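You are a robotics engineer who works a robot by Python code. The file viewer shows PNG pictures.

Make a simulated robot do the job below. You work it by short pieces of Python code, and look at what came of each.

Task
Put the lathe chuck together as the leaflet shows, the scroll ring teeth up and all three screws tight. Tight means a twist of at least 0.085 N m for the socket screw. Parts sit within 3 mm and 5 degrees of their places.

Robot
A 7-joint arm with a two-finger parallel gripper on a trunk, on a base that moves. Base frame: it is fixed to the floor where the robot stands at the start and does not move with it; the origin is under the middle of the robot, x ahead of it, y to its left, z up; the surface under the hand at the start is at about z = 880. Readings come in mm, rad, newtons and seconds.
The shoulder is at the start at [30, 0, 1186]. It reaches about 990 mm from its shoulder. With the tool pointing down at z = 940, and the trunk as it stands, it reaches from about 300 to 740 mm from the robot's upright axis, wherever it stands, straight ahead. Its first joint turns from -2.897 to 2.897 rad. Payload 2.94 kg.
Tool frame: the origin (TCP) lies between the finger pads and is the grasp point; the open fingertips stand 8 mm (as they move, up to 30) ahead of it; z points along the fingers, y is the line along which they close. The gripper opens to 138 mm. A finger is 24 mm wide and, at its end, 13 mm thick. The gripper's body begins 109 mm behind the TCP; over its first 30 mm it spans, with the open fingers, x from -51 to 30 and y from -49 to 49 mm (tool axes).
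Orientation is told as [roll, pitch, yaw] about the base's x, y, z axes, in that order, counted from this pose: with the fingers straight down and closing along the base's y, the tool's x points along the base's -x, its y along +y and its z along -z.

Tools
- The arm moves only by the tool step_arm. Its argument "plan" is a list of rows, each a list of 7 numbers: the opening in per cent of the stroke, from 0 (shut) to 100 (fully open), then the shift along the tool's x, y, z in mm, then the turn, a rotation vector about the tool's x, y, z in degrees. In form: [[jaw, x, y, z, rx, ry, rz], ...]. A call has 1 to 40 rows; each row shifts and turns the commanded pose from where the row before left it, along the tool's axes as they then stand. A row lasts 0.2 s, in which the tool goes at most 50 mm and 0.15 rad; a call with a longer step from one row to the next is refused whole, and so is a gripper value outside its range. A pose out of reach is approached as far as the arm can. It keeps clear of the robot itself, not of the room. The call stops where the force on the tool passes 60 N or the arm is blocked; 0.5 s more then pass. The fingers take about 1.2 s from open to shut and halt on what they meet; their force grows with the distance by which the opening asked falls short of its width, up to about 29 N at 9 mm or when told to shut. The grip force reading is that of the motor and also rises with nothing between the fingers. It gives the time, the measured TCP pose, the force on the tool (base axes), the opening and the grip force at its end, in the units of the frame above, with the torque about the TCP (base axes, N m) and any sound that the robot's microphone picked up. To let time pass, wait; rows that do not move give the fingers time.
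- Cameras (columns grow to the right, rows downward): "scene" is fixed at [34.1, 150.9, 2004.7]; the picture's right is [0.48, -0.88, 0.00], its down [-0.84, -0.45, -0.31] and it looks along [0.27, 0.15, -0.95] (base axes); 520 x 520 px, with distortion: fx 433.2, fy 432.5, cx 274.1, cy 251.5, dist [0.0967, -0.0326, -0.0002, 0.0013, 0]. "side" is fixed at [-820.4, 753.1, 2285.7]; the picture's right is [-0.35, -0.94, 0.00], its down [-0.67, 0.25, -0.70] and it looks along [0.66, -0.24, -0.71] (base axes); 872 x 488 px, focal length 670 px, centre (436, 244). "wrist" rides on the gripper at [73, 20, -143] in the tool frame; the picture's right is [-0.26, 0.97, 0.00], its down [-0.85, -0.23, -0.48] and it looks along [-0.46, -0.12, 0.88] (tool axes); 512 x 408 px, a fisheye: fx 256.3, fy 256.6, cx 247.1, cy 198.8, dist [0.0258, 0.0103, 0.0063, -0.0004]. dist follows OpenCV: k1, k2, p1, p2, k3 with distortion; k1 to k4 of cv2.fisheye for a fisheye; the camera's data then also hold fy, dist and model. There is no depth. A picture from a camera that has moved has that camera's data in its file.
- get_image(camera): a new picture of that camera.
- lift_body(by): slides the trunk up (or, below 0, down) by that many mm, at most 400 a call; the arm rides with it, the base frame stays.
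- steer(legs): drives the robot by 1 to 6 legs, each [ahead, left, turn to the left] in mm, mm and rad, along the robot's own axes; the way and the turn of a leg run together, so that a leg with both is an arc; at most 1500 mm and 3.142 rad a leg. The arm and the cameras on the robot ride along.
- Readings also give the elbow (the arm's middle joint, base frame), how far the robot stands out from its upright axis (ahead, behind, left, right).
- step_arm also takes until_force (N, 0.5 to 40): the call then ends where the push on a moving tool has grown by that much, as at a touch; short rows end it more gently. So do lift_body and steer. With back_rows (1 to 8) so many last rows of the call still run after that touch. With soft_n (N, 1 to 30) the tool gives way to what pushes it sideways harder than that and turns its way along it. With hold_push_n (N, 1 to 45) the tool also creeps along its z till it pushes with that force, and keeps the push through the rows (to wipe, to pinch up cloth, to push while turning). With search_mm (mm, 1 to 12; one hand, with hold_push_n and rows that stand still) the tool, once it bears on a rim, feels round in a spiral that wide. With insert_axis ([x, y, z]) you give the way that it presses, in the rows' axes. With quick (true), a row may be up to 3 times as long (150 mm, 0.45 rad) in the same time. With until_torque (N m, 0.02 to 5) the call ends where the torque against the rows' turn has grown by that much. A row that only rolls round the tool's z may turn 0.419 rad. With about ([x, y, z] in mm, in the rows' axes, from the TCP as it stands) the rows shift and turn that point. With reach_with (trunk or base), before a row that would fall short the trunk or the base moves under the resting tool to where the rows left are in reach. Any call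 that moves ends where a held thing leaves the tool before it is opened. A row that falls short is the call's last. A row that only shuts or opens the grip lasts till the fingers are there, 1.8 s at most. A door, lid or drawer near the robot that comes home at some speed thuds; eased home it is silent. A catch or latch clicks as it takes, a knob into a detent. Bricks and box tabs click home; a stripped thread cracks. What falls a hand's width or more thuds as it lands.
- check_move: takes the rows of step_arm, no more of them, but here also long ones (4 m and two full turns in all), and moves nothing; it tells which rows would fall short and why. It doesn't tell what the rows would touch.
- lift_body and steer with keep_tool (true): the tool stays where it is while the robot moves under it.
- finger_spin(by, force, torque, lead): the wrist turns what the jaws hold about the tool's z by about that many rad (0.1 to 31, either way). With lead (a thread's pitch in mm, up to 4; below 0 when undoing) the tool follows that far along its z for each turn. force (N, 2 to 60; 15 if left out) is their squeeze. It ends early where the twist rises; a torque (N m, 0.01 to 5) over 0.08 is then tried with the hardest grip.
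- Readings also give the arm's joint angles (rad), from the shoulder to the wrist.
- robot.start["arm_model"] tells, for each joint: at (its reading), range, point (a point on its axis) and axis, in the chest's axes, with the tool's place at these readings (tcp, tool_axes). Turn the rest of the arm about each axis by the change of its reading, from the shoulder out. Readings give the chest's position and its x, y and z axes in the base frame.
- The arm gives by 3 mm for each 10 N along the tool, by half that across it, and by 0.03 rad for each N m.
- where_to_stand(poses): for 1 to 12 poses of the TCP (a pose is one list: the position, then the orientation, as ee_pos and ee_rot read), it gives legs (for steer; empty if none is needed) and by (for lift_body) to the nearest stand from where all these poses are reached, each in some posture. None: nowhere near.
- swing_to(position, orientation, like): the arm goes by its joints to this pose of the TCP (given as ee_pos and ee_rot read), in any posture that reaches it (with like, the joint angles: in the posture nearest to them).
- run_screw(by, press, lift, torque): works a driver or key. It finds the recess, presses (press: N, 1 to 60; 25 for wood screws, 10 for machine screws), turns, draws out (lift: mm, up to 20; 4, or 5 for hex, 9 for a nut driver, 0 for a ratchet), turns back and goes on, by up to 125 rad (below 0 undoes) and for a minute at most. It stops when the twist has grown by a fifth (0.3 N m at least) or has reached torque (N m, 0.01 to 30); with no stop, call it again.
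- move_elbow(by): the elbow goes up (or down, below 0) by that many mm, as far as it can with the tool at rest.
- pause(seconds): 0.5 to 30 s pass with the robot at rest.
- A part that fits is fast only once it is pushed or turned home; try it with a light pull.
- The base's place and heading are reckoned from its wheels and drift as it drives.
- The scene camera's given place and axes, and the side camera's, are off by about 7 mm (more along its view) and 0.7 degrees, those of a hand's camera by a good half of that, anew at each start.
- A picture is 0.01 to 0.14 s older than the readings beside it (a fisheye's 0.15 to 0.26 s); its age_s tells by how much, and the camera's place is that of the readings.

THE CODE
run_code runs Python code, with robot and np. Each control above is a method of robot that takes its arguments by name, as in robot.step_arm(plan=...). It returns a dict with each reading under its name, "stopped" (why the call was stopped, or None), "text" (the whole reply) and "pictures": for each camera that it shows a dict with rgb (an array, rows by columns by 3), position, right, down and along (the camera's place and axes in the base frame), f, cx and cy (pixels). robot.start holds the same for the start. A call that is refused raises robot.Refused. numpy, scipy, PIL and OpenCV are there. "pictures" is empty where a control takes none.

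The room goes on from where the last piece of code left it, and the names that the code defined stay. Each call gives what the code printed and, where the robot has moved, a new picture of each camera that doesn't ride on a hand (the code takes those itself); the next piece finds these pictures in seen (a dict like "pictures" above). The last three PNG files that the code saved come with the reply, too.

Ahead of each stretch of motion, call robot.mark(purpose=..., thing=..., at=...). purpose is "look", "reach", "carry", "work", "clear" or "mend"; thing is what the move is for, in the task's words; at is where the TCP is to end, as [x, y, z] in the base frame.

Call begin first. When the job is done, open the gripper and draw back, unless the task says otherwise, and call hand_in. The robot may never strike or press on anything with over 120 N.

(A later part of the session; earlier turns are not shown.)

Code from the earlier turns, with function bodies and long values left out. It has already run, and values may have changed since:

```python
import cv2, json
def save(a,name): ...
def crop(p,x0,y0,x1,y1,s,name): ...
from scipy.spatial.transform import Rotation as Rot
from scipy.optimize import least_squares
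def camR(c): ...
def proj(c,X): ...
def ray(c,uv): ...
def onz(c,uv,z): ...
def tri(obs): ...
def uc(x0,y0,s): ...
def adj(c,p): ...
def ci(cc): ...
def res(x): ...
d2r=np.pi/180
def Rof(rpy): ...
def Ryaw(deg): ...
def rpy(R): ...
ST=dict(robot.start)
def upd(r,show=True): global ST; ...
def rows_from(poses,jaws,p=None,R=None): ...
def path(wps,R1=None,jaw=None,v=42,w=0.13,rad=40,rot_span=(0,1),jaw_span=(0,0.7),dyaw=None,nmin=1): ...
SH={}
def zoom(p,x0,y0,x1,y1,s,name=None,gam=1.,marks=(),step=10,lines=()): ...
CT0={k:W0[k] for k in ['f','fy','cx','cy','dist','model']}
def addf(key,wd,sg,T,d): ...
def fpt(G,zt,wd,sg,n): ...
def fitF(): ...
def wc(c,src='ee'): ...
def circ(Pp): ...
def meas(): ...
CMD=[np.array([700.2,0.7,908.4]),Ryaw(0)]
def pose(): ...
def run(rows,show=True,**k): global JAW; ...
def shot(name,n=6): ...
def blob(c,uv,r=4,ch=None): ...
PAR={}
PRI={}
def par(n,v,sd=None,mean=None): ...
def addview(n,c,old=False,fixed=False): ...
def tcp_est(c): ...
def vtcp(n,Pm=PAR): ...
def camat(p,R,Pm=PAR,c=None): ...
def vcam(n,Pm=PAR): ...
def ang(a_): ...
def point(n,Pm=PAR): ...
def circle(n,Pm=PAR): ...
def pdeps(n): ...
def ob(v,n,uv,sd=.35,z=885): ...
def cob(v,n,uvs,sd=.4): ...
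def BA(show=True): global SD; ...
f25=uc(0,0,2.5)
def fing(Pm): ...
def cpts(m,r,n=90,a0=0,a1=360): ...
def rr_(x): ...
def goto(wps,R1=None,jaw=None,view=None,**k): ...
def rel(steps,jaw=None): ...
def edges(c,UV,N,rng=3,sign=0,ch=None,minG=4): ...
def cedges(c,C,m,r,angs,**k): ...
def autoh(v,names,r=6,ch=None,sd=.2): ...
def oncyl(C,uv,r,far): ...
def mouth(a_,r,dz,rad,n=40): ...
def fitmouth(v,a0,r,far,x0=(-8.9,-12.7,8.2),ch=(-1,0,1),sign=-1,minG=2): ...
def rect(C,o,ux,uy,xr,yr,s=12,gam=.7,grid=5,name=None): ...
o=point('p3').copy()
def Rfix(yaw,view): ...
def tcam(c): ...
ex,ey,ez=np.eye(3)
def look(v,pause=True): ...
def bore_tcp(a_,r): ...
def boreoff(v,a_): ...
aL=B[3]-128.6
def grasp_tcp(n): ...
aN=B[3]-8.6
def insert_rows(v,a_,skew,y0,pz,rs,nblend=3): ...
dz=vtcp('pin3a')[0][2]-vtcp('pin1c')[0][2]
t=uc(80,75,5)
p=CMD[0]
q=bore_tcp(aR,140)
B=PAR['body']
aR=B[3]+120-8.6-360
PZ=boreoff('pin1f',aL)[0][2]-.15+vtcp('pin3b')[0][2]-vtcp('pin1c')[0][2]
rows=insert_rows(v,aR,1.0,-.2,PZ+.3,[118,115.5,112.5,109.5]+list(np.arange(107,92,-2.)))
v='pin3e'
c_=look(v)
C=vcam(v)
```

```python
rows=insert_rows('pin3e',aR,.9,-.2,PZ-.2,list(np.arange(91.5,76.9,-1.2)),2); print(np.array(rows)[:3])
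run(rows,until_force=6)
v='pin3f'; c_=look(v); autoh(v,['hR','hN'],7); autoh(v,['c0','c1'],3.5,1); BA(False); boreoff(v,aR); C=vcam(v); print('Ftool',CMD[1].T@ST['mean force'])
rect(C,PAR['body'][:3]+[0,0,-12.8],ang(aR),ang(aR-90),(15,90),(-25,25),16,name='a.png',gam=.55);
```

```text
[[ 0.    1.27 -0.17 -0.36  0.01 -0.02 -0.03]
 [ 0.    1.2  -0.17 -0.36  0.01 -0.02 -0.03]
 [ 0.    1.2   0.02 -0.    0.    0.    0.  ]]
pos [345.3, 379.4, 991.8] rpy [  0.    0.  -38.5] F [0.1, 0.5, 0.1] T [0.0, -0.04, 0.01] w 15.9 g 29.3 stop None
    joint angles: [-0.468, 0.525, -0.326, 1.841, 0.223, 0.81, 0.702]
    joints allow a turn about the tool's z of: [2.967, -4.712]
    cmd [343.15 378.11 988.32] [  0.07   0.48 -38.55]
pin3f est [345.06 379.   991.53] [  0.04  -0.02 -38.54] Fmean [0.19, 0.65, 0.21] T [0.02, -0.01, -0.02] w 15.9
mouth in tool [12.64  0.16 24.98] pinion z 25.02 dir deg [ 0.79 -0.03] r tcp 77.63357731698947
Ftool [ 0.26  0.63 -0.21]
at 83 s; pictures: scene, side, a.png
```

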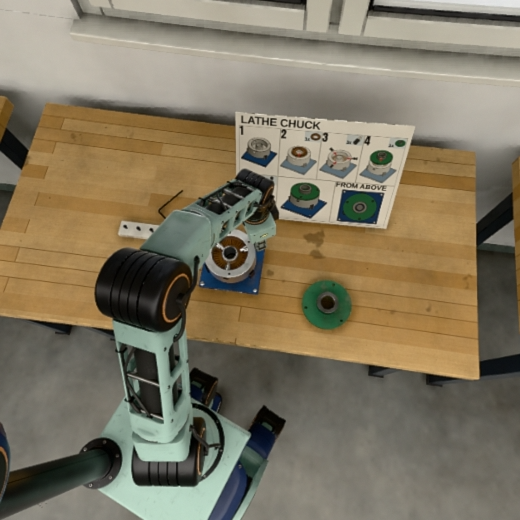

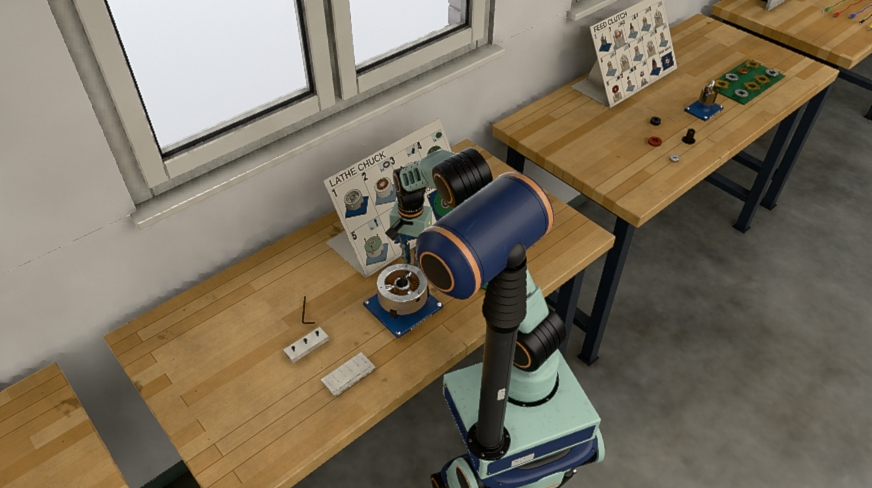

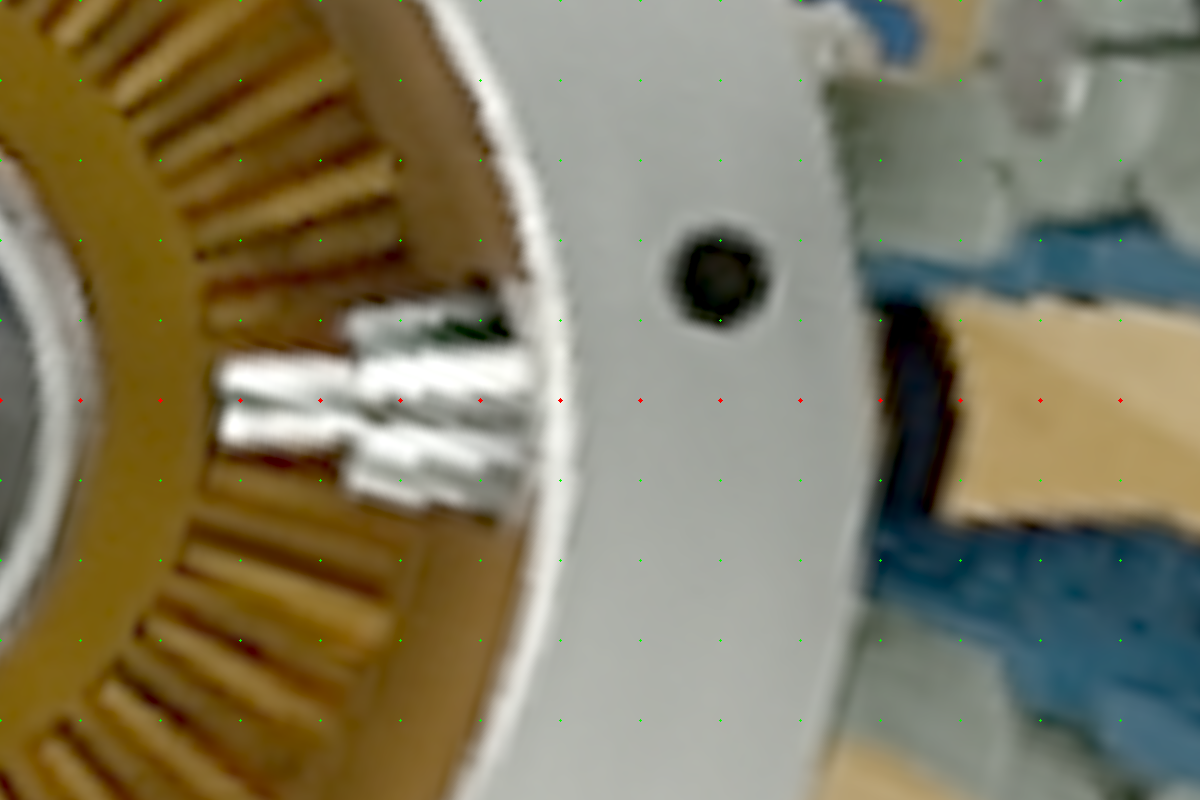

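```python
robot.mark(purpose='work',thing='third pinion',at=list(map(float,bore_tcp(aR,77)-[0,0,2])))
run([[0,.7,0,0,0,0,0],[17,0,0,0,0,0,0],[17,-5.3,0,.7,0,0,.4],[17,-4.5,0,1.5,0,0,.4],[2,0,0,0,0,0,0]])
run([[2,1.35,0,0,0,0,0]]*5+[[2,.8,0,0,0,0,0]]*10,until_force=6)
v='pin3h'; c_=look(v); autoh(v,['hR','hN'],7); autoh(v,['c0','c1'],3.5,1); BA(False); boreoff(v,aR); C=vcam(v)
zoom(c_,70,0,370,230,4,'b.png',.7,marks=[proj(C,[point(n) for n in('hN','hL','hR')])])
save(np.vstack([rect(C,PAR['body'][:3]+[0,0,-12.8],ang(x),ang(x-90),(10,85),(-11,11),16,gam=.55) for x in (aL,aN,aR)]),'a.png')
```

```text
pos [350.6, 374.1, 989.5] rpy [ -0.11   0.   -39.13] F [-0.4, -0.2, -0.5] T [0.02, 0.02, 0.04] w 3.8 g 0.1 stop None
    joint angles: [-0.452, 0.545, -0.326, 1.815, 0.229, 0.822, 0.695]
    joints allow a turn about the tool's z of: [2.967, -4.712]
    cmd [350.23 372.43 986.05] [  0.06   0.48 -39.35]
pos [343.3, 379.1, 989.4] rpy [ -0.23   0.06 -39.02] F [0.1, -1.1, 0.6] T [-0.05, -0.02, 0.0] w 2.3 g 0.0 stop stopped in row 13: the force on the tool changed by as much as was asked; the commanded pose now lies on the row's line, as far along as the tool got
    joint angles: [-0.469, 0.532, -0.326, 1.84, 0.223, 0.81, 0.71]
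    joints allow a turn about the tool's z of: [2.967, -4.712]
    stopped in row 13: the force on the tool changed by as much as was asked; the commanded pose now lies on the row's line, as far along as the tool got
    cmd [343.3 379.1 989.4] [  0.06   0.48 -39.35]
pin3h est [342.49 379.51 989.33] [ -0.16   0.08 -39.04] Fmean [0.55, -1.11, -0.35] T [-0.02, -0.01, 0.02] w 2.3
mouth in tool [12.    0.39 22.57] pinion z 25.02 dir deg [0.3  0.05] r tcp 77.01827137122889
at 89 s; pictures: scene, side, b.png, a.png
```

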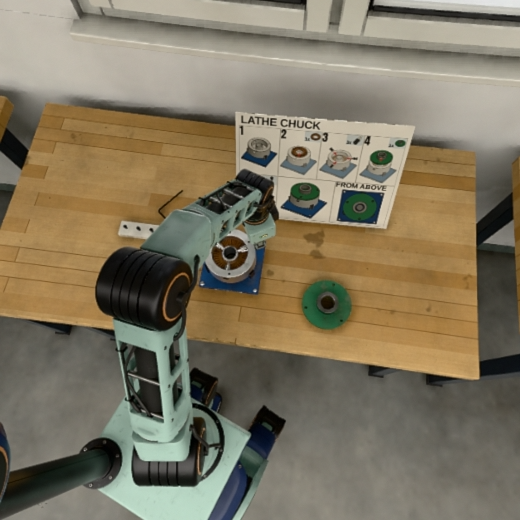

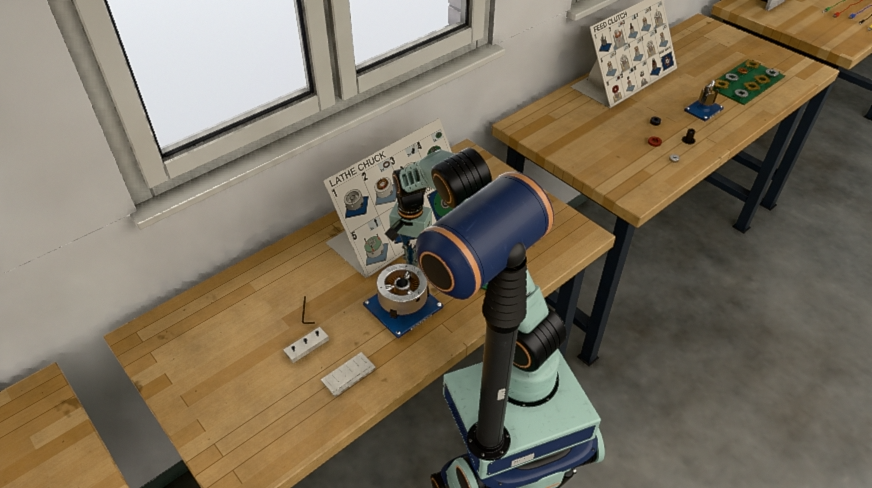

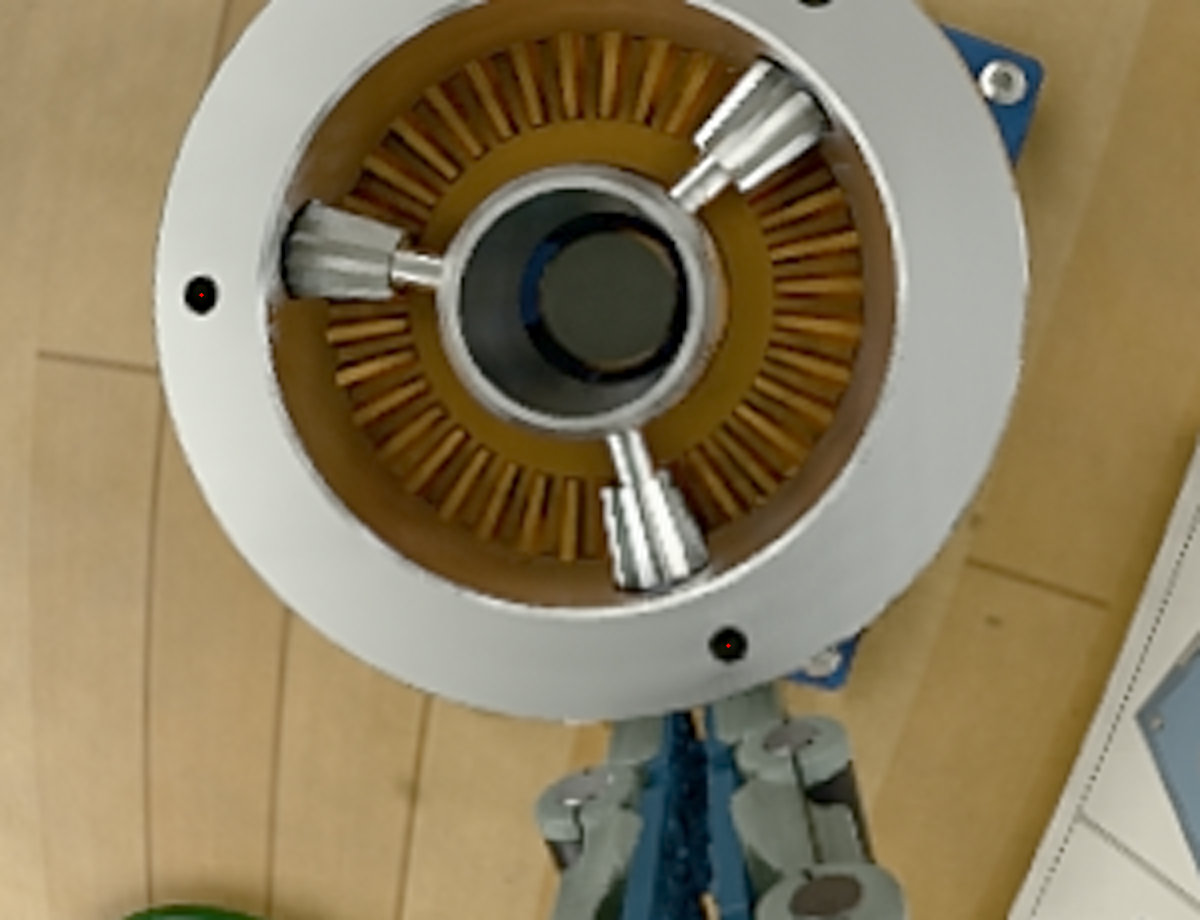

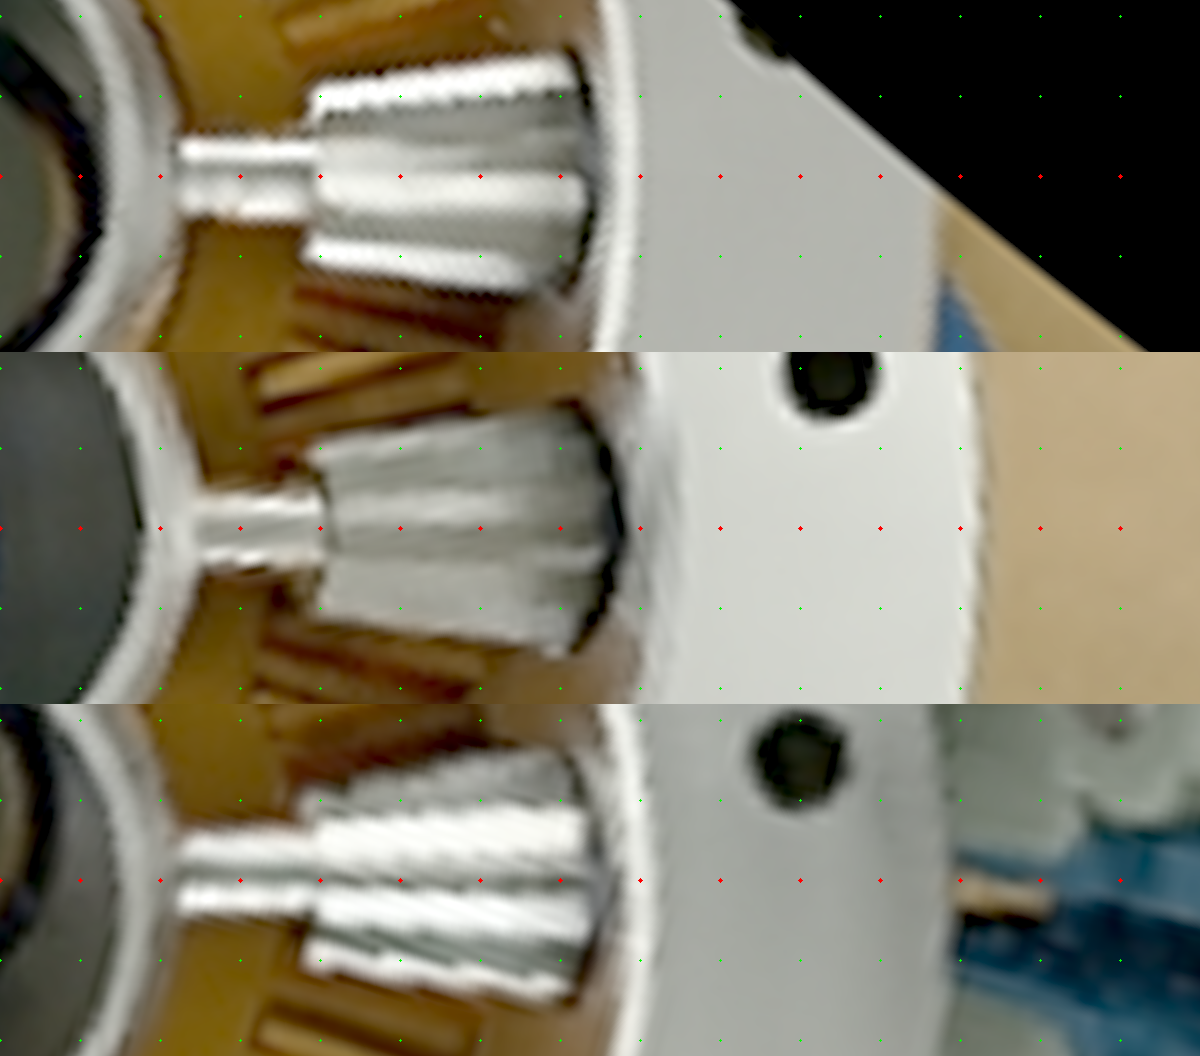

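```python
cv_=PAR['cov']; tp=np.array([cv_[0],cv_[1],926.]); p=CMD[0]
robot.mark(purpose='reach',thing='cover',at=list(map(float,tp)))
run(path([p+25*ang(aR),tp+[0,0,70],tp+[0,0,4]],Ryaw(8),56,rad=40,rot_span=(.1,.85),jaw_span=(.2,1),v=36))
v='cov1'; c_=look(v); C=vcam(v)
zoom(c_,115,70,380,300,5,'b.png',.7,marks=[proj(C,[point(n) for n in('c0','c1','c2')])],lines=[proj(C,cpts(*circle('hub')))]);
zoom(SH['pin3d'],65,185,170,285,10,'a.png',.6,lines=[proj(vcam('pin3d'),cpts(cv_[:3]-[0,0,k],65)) for k in(0,6)]);
```

```text
pos [305.7, 154.2, 933.0] rpy [-0.4   0.29  8.08] F [-0.4, -0.3, 0.0] T [-0.03, -0.03, 0.01] w 76.7 g 0.0 stop None
    joint angles: [0.147, 0.562, -0.162, 1.977, 0.136, 0.611, -0.538]
    joints allow a turn about the tool's z of: [4.363, -3.491]
    cmd [303.61 154.57 930.  ] [0. 0. 8.]
cov1 est [305.58 153.68 933.75] [-0.44  0.06  8.03] Fmean [-0.04, -0.09, -0.37] T [-0.02, -0.01, -0.01] w 76.7
at 92 s; pictures: scene, side, b.png, a.png
```

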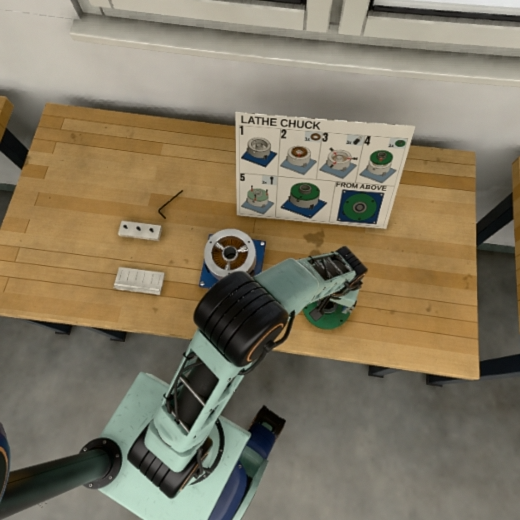

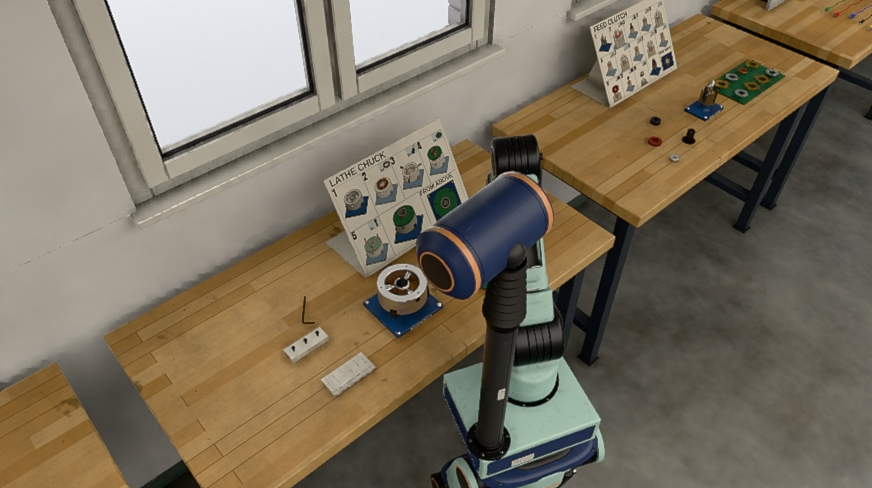

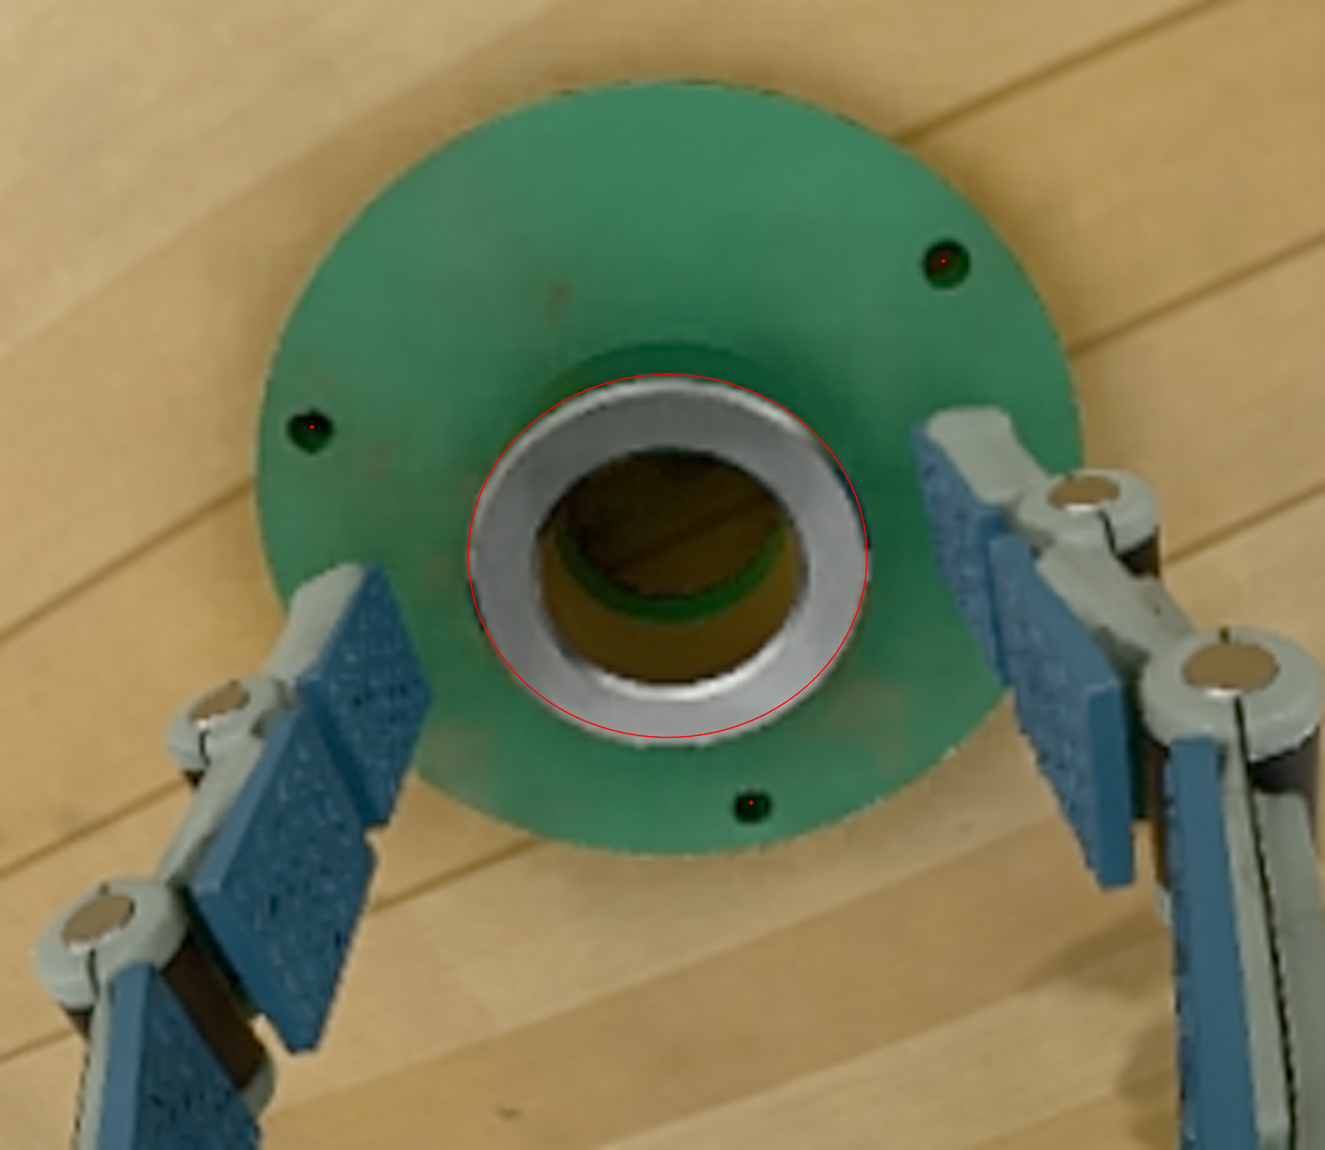

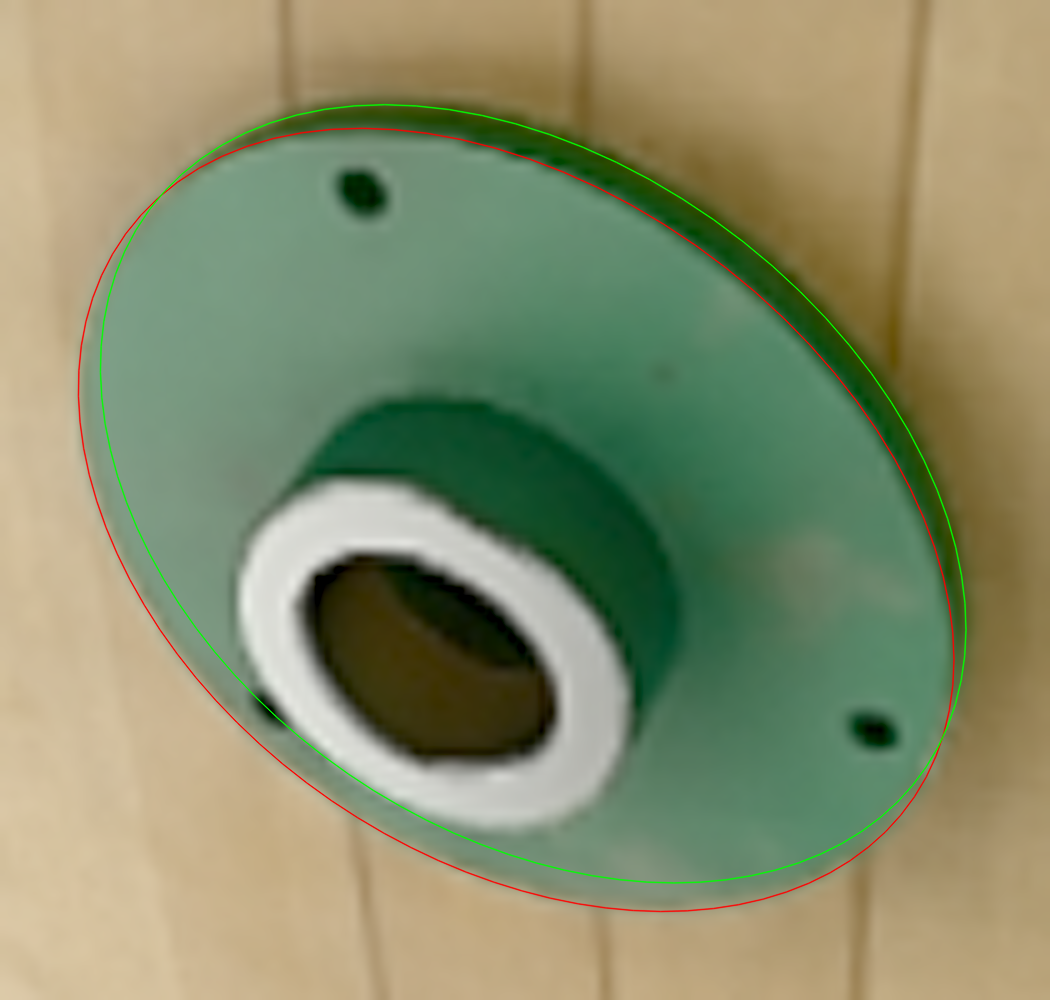

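```python
v='cov1'; autoh(v,['c1','c2'],6.5,1); autoh(v,['c0'],5,1); BA(False); cv_=PAR['cov']; print(cv_,vtcp(v)[0])
CMD[0]=vtcp(v)[0]
p,R=vtcp(v); tp=np.array([cv_[0],cv_[1],926.5]); R1=Ryaw(8); Rm=R@Rot.from_rotvec(Rot.from_matrix(R.T@R1).as_rotvec()*.4).as_matrix(); R1=R@Rot.from_rotvec(Rot.from_matrix(R.T@R1).as_rotvec()*.7).as_matrix()
run(rows_from([((p+tp)/2,Rm),(tp,R1)],[48,48],p,R)+[[0,0,0,0,0,0,0]])
v='cov2'; c_=look(v); C=vcam(v)
zoom(c_,115,70,380,300,5,'b.png',.7,marks=[proj(C,[point(n) for n in('c0','c1','c2')])],lines=[proj(C,cpts(*circle('hub')))]);
```

```text
[303.65 154.71 891.1    7.99] [305.39 153.72 933.02]
pos [303.3, 153.7, 925.0] rpy [ 0.11 -0.17  8.08] F [-0.3, 0.6, -0.1] T [-0.42, 0.0, -0.09] w 55.4 g 28.9 stop None
    joint angles: [0.164, 0.572, -0.148, 1.988, 0.15, 0.59, -0.553]
    joints allow a turn about the tool's z of: [4.363, -3.491]
    cmd [303.65 154.77 926.51] [ 0.31 -0.04  7.97]
cov2 est [303.29 154.44 925.53] [ 0.16 -0.18  8.02] Fmean [-0.17, 0.09, 0.57] T [0.46, -0.01, 0.08] w 55.4
at 94 s; pictures: scene, side, b.png
```

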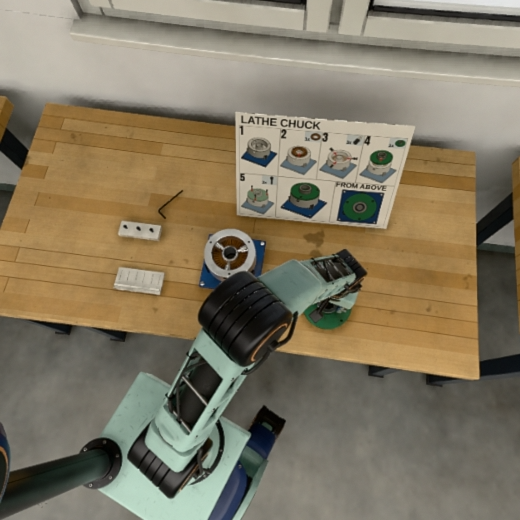

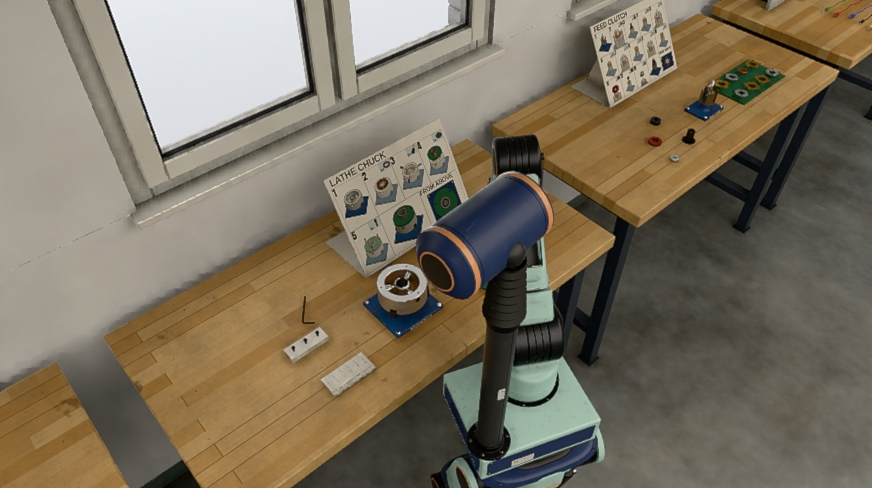

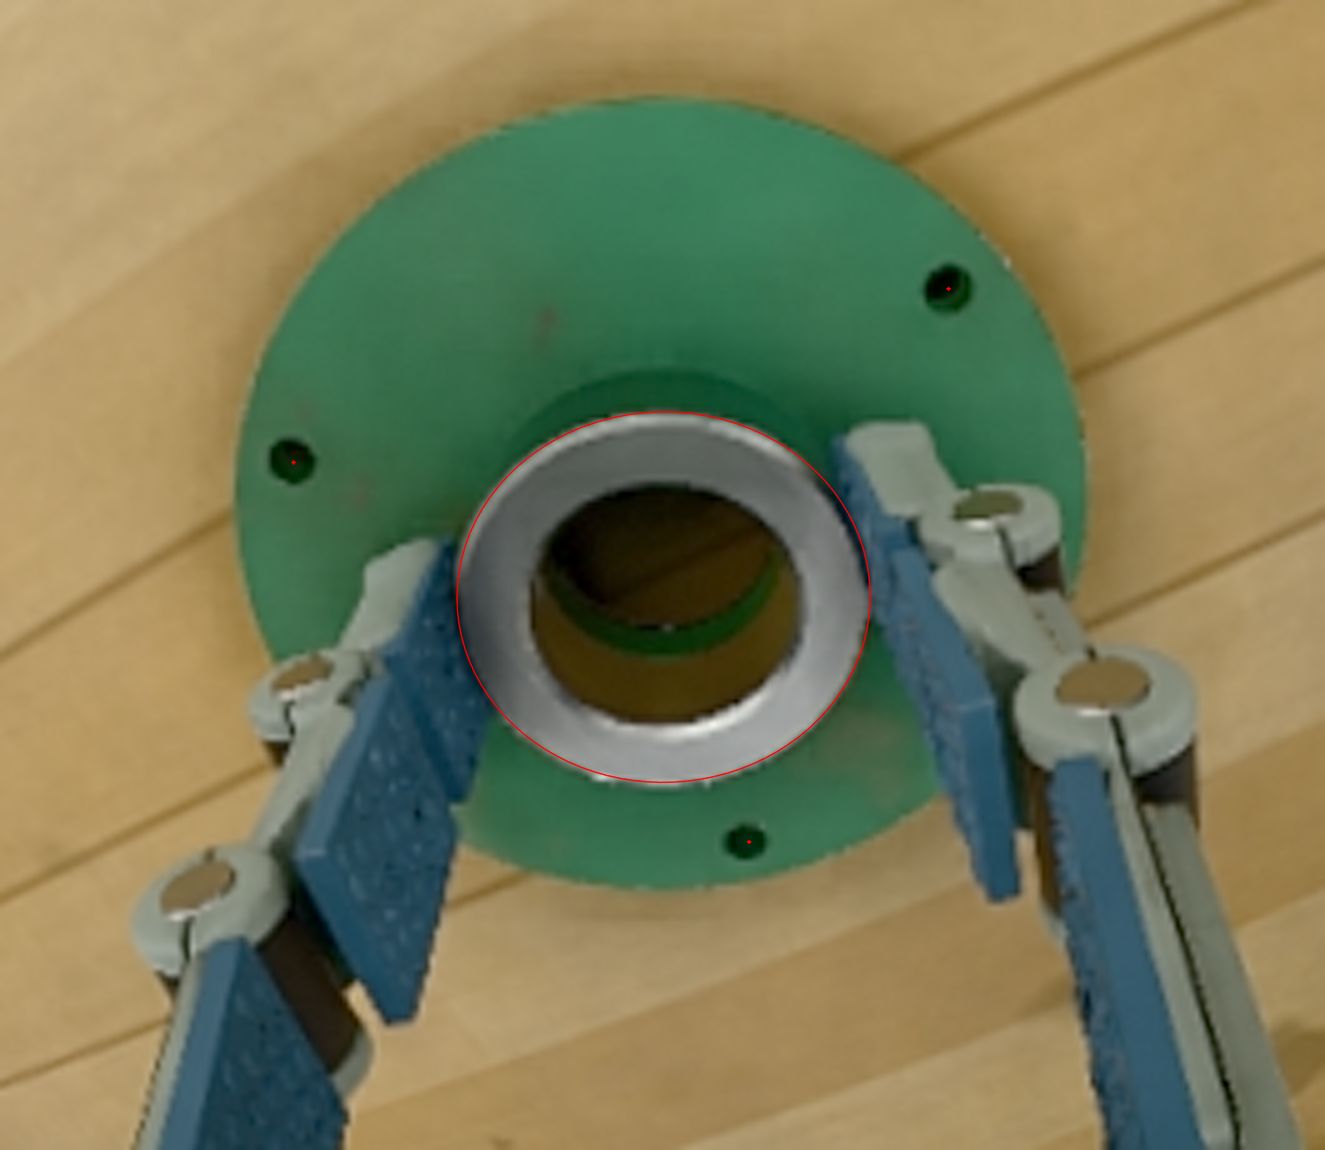

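```python
B=PAR['body']; tp=np.array([B[0],B[1],1032.]); p=CMD[0]
robot.mark(purpose='carry',thing='cover',at=[float(B[0]),float(B[1]),1021])
run(path([[p[0],p[1],1060],tp+[0,0,28],tp],Rof(np.array([.2,0,B[3]-240])*d2r),0,rad=55,rot_span=(.15,.9),v=32))
v='cov3'; c_=look(v); C=vcam(v)
zoom(c_,0,0,512,408,2.5,'a.png',.8,marks=[proj(C,[point(n) for n in('hN','hL','hR','bNL','bNR','bFR','rk0','rk1','rk2','rk3','lbl','lbr')])],lines=[proj(C,cpts(*circle('bo')))])
zoom(c_,115,60,380,290,5,'b.png',.7);
```

```text
pos [280.6, 430.5, 1028.8] rpy [ -0.17  -0.29 -30.31] F [-1.1, -0.1, -10.8] T [-0.01, -0.01, 0.0] w 55.4 g 28.7 stop None
    joint angles: [-0.497, 0.344, -0.161, 1.979, 0.066, 0.822, 0.831]
    joints allow a turn about the tool's z of: [2.967, -4.887]
    cmd [ 283.84  428.13 1032.  ] [  0.2    0.   -30.68]
cov3 est [ 281.2   430.29 1029.11] [ -0.2   -0.29 -30.36] Fmean [-0.17, -0.12, -11.32] T [0.02, 0.04, 0.02] w 55.4
at 98 s; pictures: scene, side, a.png, b.png
```

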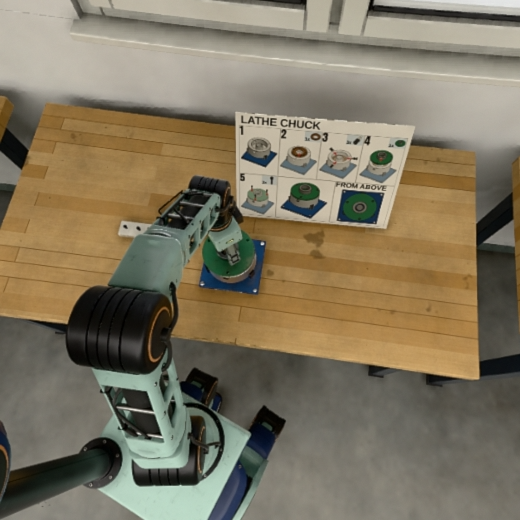

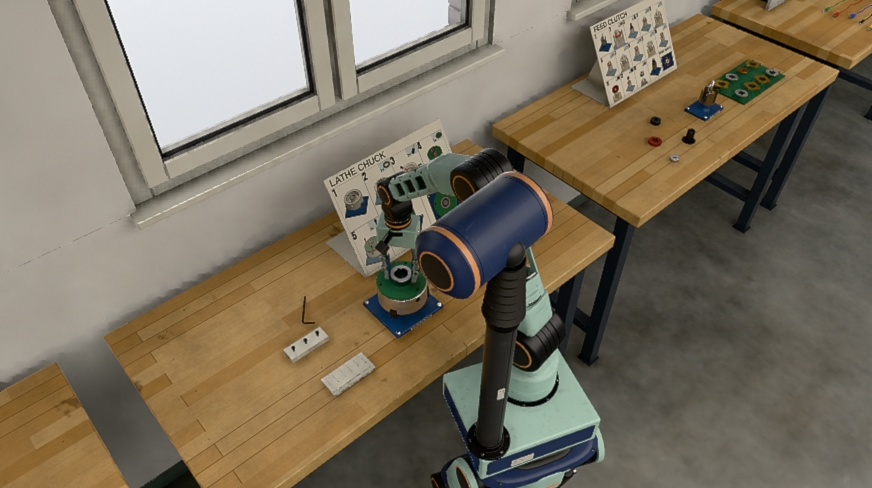

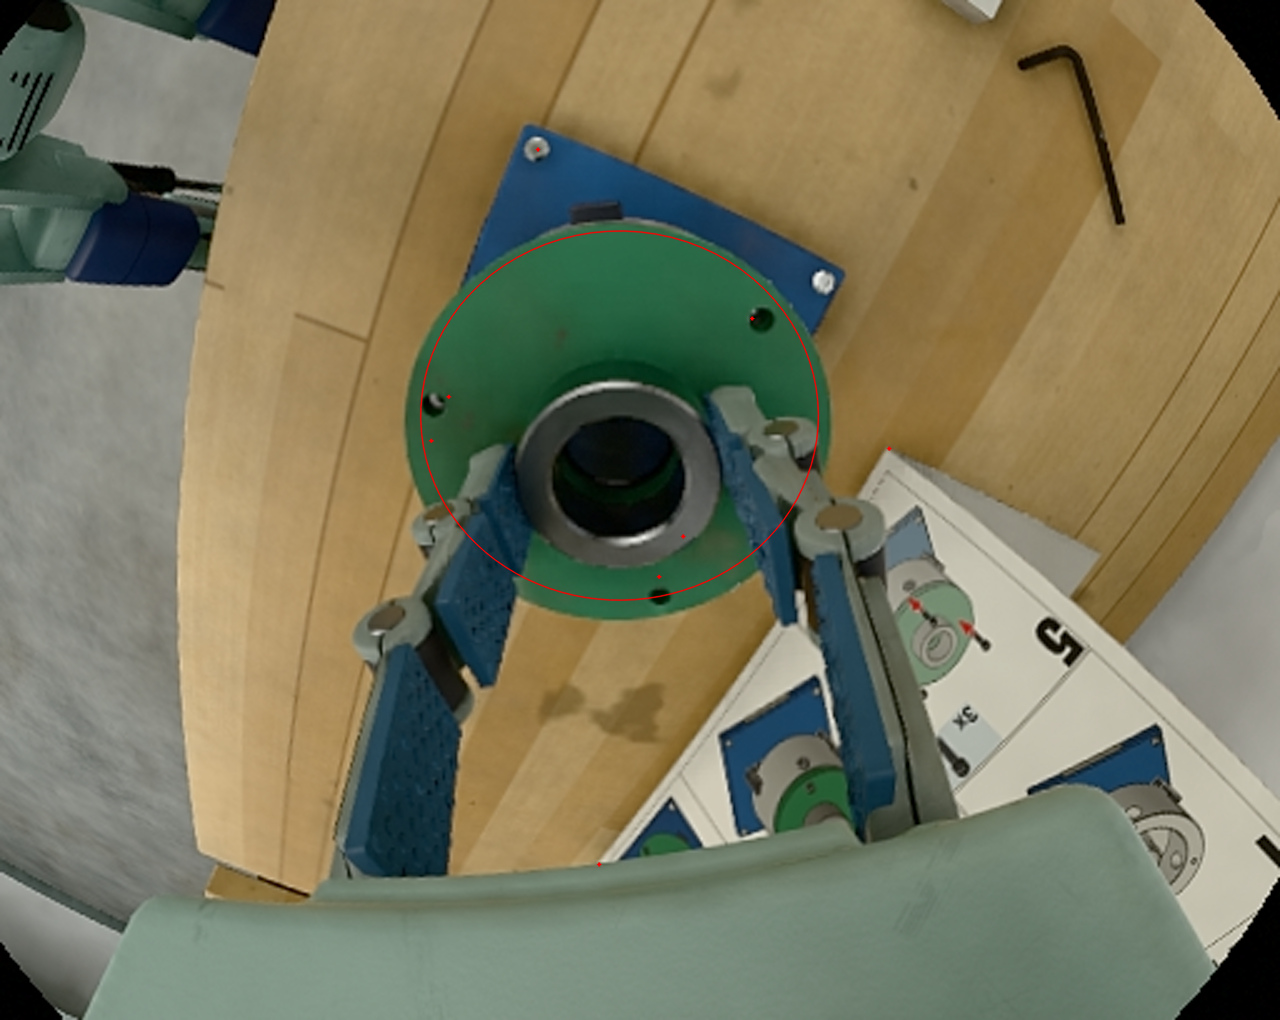

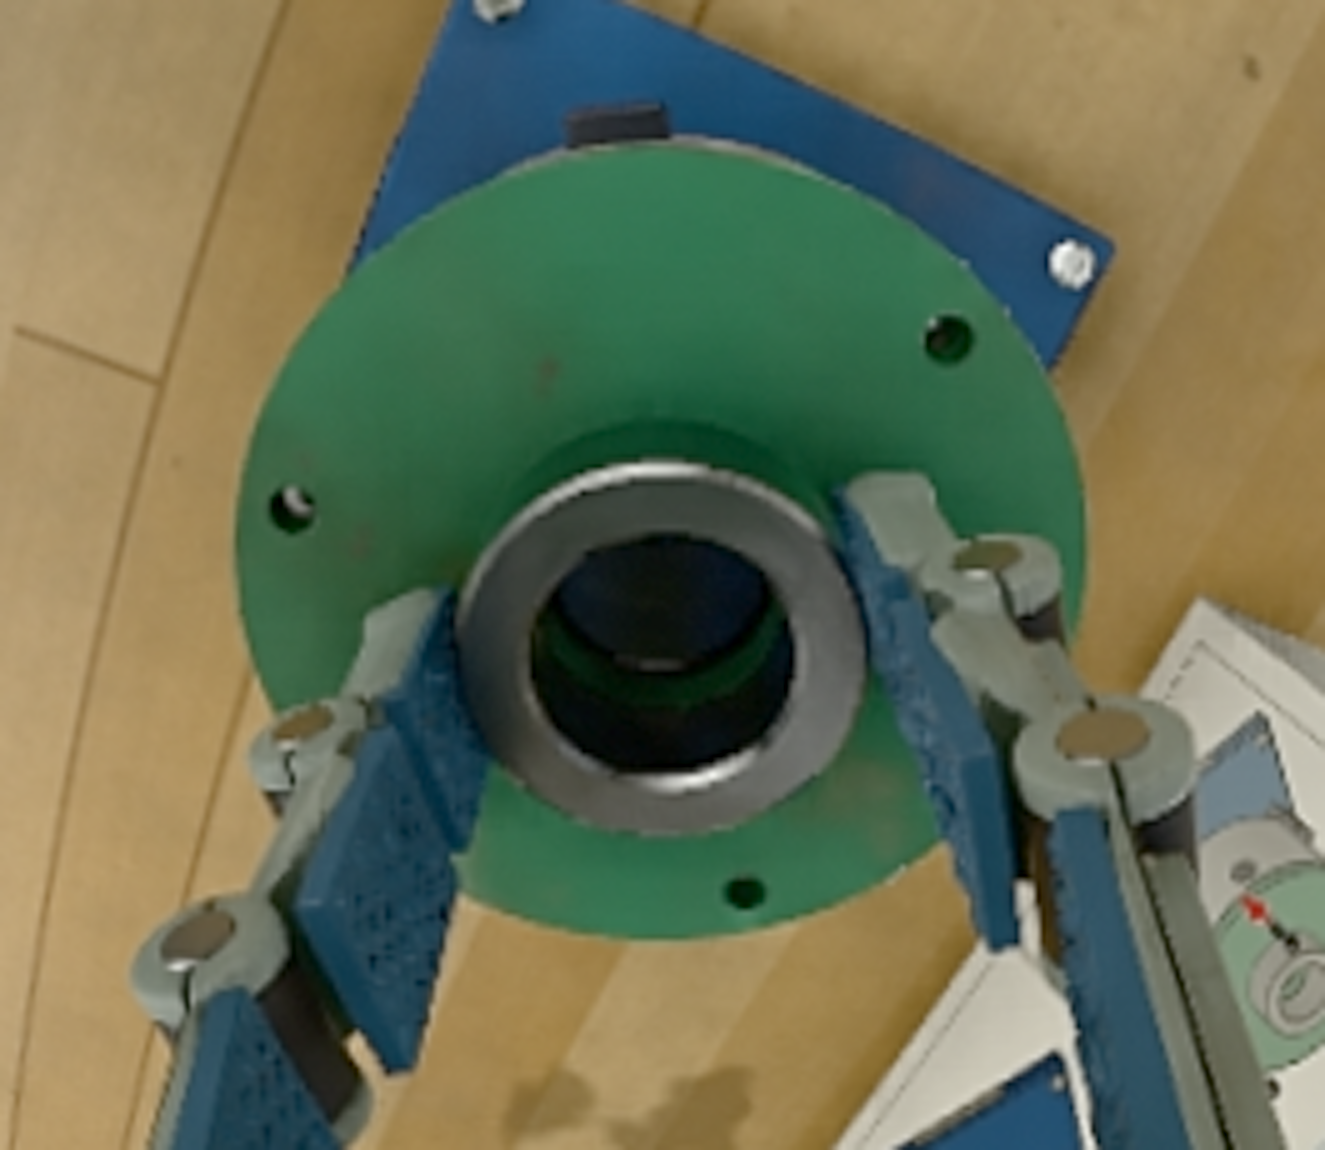

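```python
from scipy.ndimage import gaussian_filter
def patch(C,X,h,res=.4):
    xs=np.arange(-h,h+1e-6,res); gx,gy=np.meshgrid(xs,xs); uv=proj(C,np.c_[gx.ravel()+X[0],gy.ravel()+X[1],np.full(gx.size,X[2])])
    if uv.min()<2 or uv[:,0].max()>509 or uv[:,1].max()>405: return None
    im=cv2.remap(C['rgb'].astype(np.float32),uv[:,0].reshape(gx.shape).astype(np.float32),uv[:,1].reshape(gx.shape).astype(np.float32),cv2.INTER_CUBIC)
    if ((im[...,0]<im[...,2]*1.25)|(im[...,0]<im[...,1]*1.05)).mean()>.002: return None
    g_=np.log(im.mean(2).clip(1)); return (gaussian_filter(g_,1.8)-gaussian_filter(g_,14)).astype(np.float32)
TIE={}
def track(v,n,thr=.82):
    ref,X,h=TIE[n]; Xc=point(n); C=vcam(v); big=patch(C,Xc,h+2.8)
    if big is None: return None
    m=cv2.matchTemplate(big,ref,cv2.TM_CCOEFF_NORMED); i,j=np.unravel_index(m.argmax(),m.shape)
    if m.max()<thr or min(i,j)<1 or max(i,j)>m.shape[0]-2: return None
    w_=m[i-1:i+2,j-1:j+2].astype(float); gvec=np.array([w_[1,2]-w_[1,0],w_[2,1]-w_[0,1]])/2; hxy=(w_[2,2]+w_[0,0]-w_[0,2]-w_[2,0])/4
    d=-np.linalg.solve([[w_[1,2]+w_[1,0]-2*w_[1,1],hxy],[hxy,w_[2,1]+w_[0,1]-2*w_[1,1]]],gvec)
    if abs(d).max()>1.5: return None
    o=(np.array([j,i])+d-(m.shape[0]-1)/2)*.4; ob(v,n,proj(C,Xc+[*o,0])[0],.25); return o.round(1).tolist()
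def newtie(n,v,uv,h):
    C=vcam(v); X=onz(C,uv,880.8); pt=patch(C,X,h+2.8)
    if pt is None: print(n,'no'); return
    TIE[n]=(np.ascontiguousarray(pt[7:-7,7:-7]),X,h); ob(v,n,uv,.25,880.8); PRI['p_'+n]=(X,np.array([100,100,1.]))
for i,(q,h) in enumerate([((913,184),6),((722,83),16),((368,341),8),((560,703),18),((630,712),24),((990,181),6),((296,315),6)]): newtie('t%d'%i,'cov3',f25(*q),h)
good=['ring6','ring9','ring10','pin1d','pin1e','pin1f','pin1h','pin2d','pin2e','pin2f','pin2h','pin3d','pin3e','pin3f','pin3h','pin1b2','cov1']
for n in TIE: print(n,{v:o for v in good if (o:=track(v,n)) is not None})
ob('cov3','bNL',f25(537,149),.7); ob('cov3','lbl',uc(115,60,5)(1200,597),.7); ob('cov3','keyL',f25(1120,224),.6); ob('cov3','keyS',f25(1019,65),.6)
BA(); CT=adj(CT0,PAR['he']); print(vtcp('cov3')[0],SD['v_cov3'],[point(n)[2].round(1) for n in TIE])
```

```text
t0 {'pin2e': [0.6, -0.7], 'pin2f': [0.9, -0.8], 'pin2h': [0.7, -0.9], 'pin1b2': [-0.8, 0.3]}
t1 {'ring6': [0.7, 0.0], 'ring9': [0.5, -0.0], 'ring10': [0.6, -0.7], 'pin1d': [1.0, -0.2], 'pin1e': [1.1, -0.4], 'pin1f': [1.0, -0.3], 'pin1h': [1.1, -0.4]}
t2 {'ring6': [1.0, 0.4], 'ring9': [1.1, 0.5], 'ring10': [1.2, 0.1], 'pin2d': [1.4, 0.7], 'pin2e': [1.5, 0.6], 'pin2h': [1.6, 0.6], 'cov1': [1.5, -1.1]}
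t3 {'ring6': [0.4, 0.6], 'ring9': [0.6, 0.7], 'ring10': [1.0, 0.2]}
t4 {}
t5 {'pin1e': [0.7, -0.8], 'pin1f': [0.7, -0.7], 'pin2e': [0.4, -0.9], 'pin2f': [0.6, -1.0], 'pin2h': [0.5, -1.2], 'pin1b2': [-0.8, 0.2]}
t6 {'ring6': [1.3, 0.5], 'ring9': [1.3, 0.5], 'ring10': [1.4, 0.2], 'pin2d': [1.6, 0.8], 'pin2f': [2.1, 0.8], 'pin2h': [1.7, 0.7], 'pin3d': [2.2, 0.4], 'pin3e': [1.8, 0.5], 'pin3f': [2.0, 0.6], 'pin3h': [2.0, 0.7]}
chi2 331.2 1051 he [-0.26 -2.43  1.66  0.    0.28  0.13] [0.11 0.23 0.38 0.03 0.03 0.03] cam [  74.47   19.69 -139.68]
  drift [-0.13 -2.2   0.09  0.  ] [0.72 1.07 0.32 0.  ]
  body [283.78 428.14 980.18 209.32] [0.12 0.11 0.41 0.04]
  rh [56.07] [0.07]
  Ro [64.86] [0.1]
  Ri [46.78] [0.08]
  cov [303.61 154.77 891.99   8.  ] [0.22 0.31 0.46 0.06]
  zhub [20.23] [0.56]
  Rhub [27.79] [0.24]
[ 281.8   430.4  1028.31] [0.27 0.27 0.28 0.   0.   0.  ] [np.float64(880.3), np.float64(880.6), np.float64(880.5), np.float64(880.9), np.float64(880.8), np.float64(880.2), np.float64(880.4)]
at 98 s; pictures: none, as the robot has not moved
```

```python
def fitcover(c,C,x0,angs,up=-1,tilt=True,holes=(0,1,2),show=True):
    """x = centre xyz, hole angle, tilt x, y, rim radius; in the frame of camera C"""
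    x=np.array(x0,float)
    def X(x,r,a_): return x[:3]+Rot.from_rotvec([x[4]*d2r,x[5]*d2r,0]).apply(r*ang(a_))
    for it in range(2):
        Hs=[]
        for k in holes:
            P_=X(x,PAR['rh'][0],x[3]+120*k); rad=256*3.2/np.linalg.norm(P_-C['position'])+2; Hs.append(blob(c,proj(C,P_)[0],rad,1))
        E=cedges(c,C,x[:3],x[6],angs,rng=3,ch=(-1,1,0),sign=-1); D=np.array([ray(C,q) for q in E])
        def f(x):
            n=Rot.from_rotvec([x[4]*d2r,x[5]*d2r,0]).apply([0,0,1]); tt=((x[:3]-C['position'])@n)/(D@n); Q=C['position']+D*tt[:,None]
            r=[(np.linalg.norm(Q-x[:3],axis=1)-x[6])/.25]+[(proj(C,X(x,PAR['rh'][0],x[3]+120*k))[0]-h)/.2 for k,h in zip(holes,Hs)]+[x[4:6]/(.6 if tilt else .01),[(x[6]-64.9)/.3]]
            return np.concatenate(r)
        s=least_squares(f,x,loss='soft_l1'); x=s.x
    if show: print('cover',x,'rms',np.std(s.fun).round(2),len(E))
    return x
AG=np.r_[np.arange(-70,-28,5),np.arange(62,90,5),np.arange(150,215,5)]
x2=fitcover(SH['cov2'],CT,[0,0,34,60,0,0,65],np.r_[np.arange(-70,90,5),np.arange(150,215,5)]); x3=fitcover(SH['cov3'],CT,x2,AG,holes=(0,1))
def covpose(v,x):
    p,R=vtcp(v); m=p+R@x[:3]; h=R@ang(x[3]); n=R@Rot.from_rotvec([x[4]*d2r,x[5]*d2r,0]).apply([0,0,-1]); B=PAR['body']
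    da=(np.arctan2(h[1],h[0])/d2r-B[3]+60)%120-60; print('cover top - body top',m-B[:3],'dyaw',round(da,2),'normal deg',n[:2]/d2r); return m-B[:3],da,n
covpose('cov3',x2); covpose('cov3',x3);
```

```text
cover [-0.08 -0.   33.83 60.27  0.17  0.08 64.68] rms 0.5 45
cover [-0.15 -0.09 33.65 60.5   0.08  0.17 64.61] rms 0.49 28
cover top - body top [-1.78  2.03 14.3 ] dyaw 0.09 normal deg [-0.07  0.42]
cover top - body top [-1.76  1.92 14.48] dyaw -0.15 normal deg [-0.04  0.3 ]
at 98 s; pictures: none, as the robot has not moved
```

```python
run(rel([[.7,-.8,-.4],[.7,-.8,-.5]]))
def loc(v):
    got=[n for n in TIE if track(v,n) is not None]; BA(False); print(got,vtcp(v)[0])
v='cov4'; c_=look(v); loc(v); x4=fitcover(c_,CT,x2,AG,holes=(0,1)); covpose(v,x2); covpose(v,x4)
zoom(c_,115,60,380,290,5,'b.png',.55);
```

```text
pos [283.6, 429.0, 1027.0] rpy [ -0.29  -0.29 -30.31] F [0.3, -0.8, -11.8] T [0.01, 0.02, 0.04] w 55.4 g 28.6 stop None
    joint angles: [-0.492, 0.349, -0.161, 1.976, 0.068, 0.82, 0.824]
    joints allow a turn about the tool's z of: [2.967, -4.712]
    cmd [ 285.24  426.53 1031.1 ] [  0.2    0.   -30.68]
cov4 est [ 283.45  429.04 1026.67] [ -0.12  -0.36 -30.3 ] Fmean [0.16, 0.14, -11.15] T [0.01, 0.04, 0.02] w 55.4
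['t0', 't1', 't2', 't3', 't4', 't5', 't6'] [ 283.65  428.9  1026.53]
cover [-0.16 -0.09 33.71 60.51  0.1   0.16 64.63] rms 0.55 28
cover top - body top [ 0.1   0.53 12.51] dyaw 0.09 normal deg [-0.11  0.41]
cover top - body top [ 0.13  0.42 12.63] dyaw -0.15 normal deg [-0.08  0.31]
at 99 s; pictures: scene, side, b.png
```

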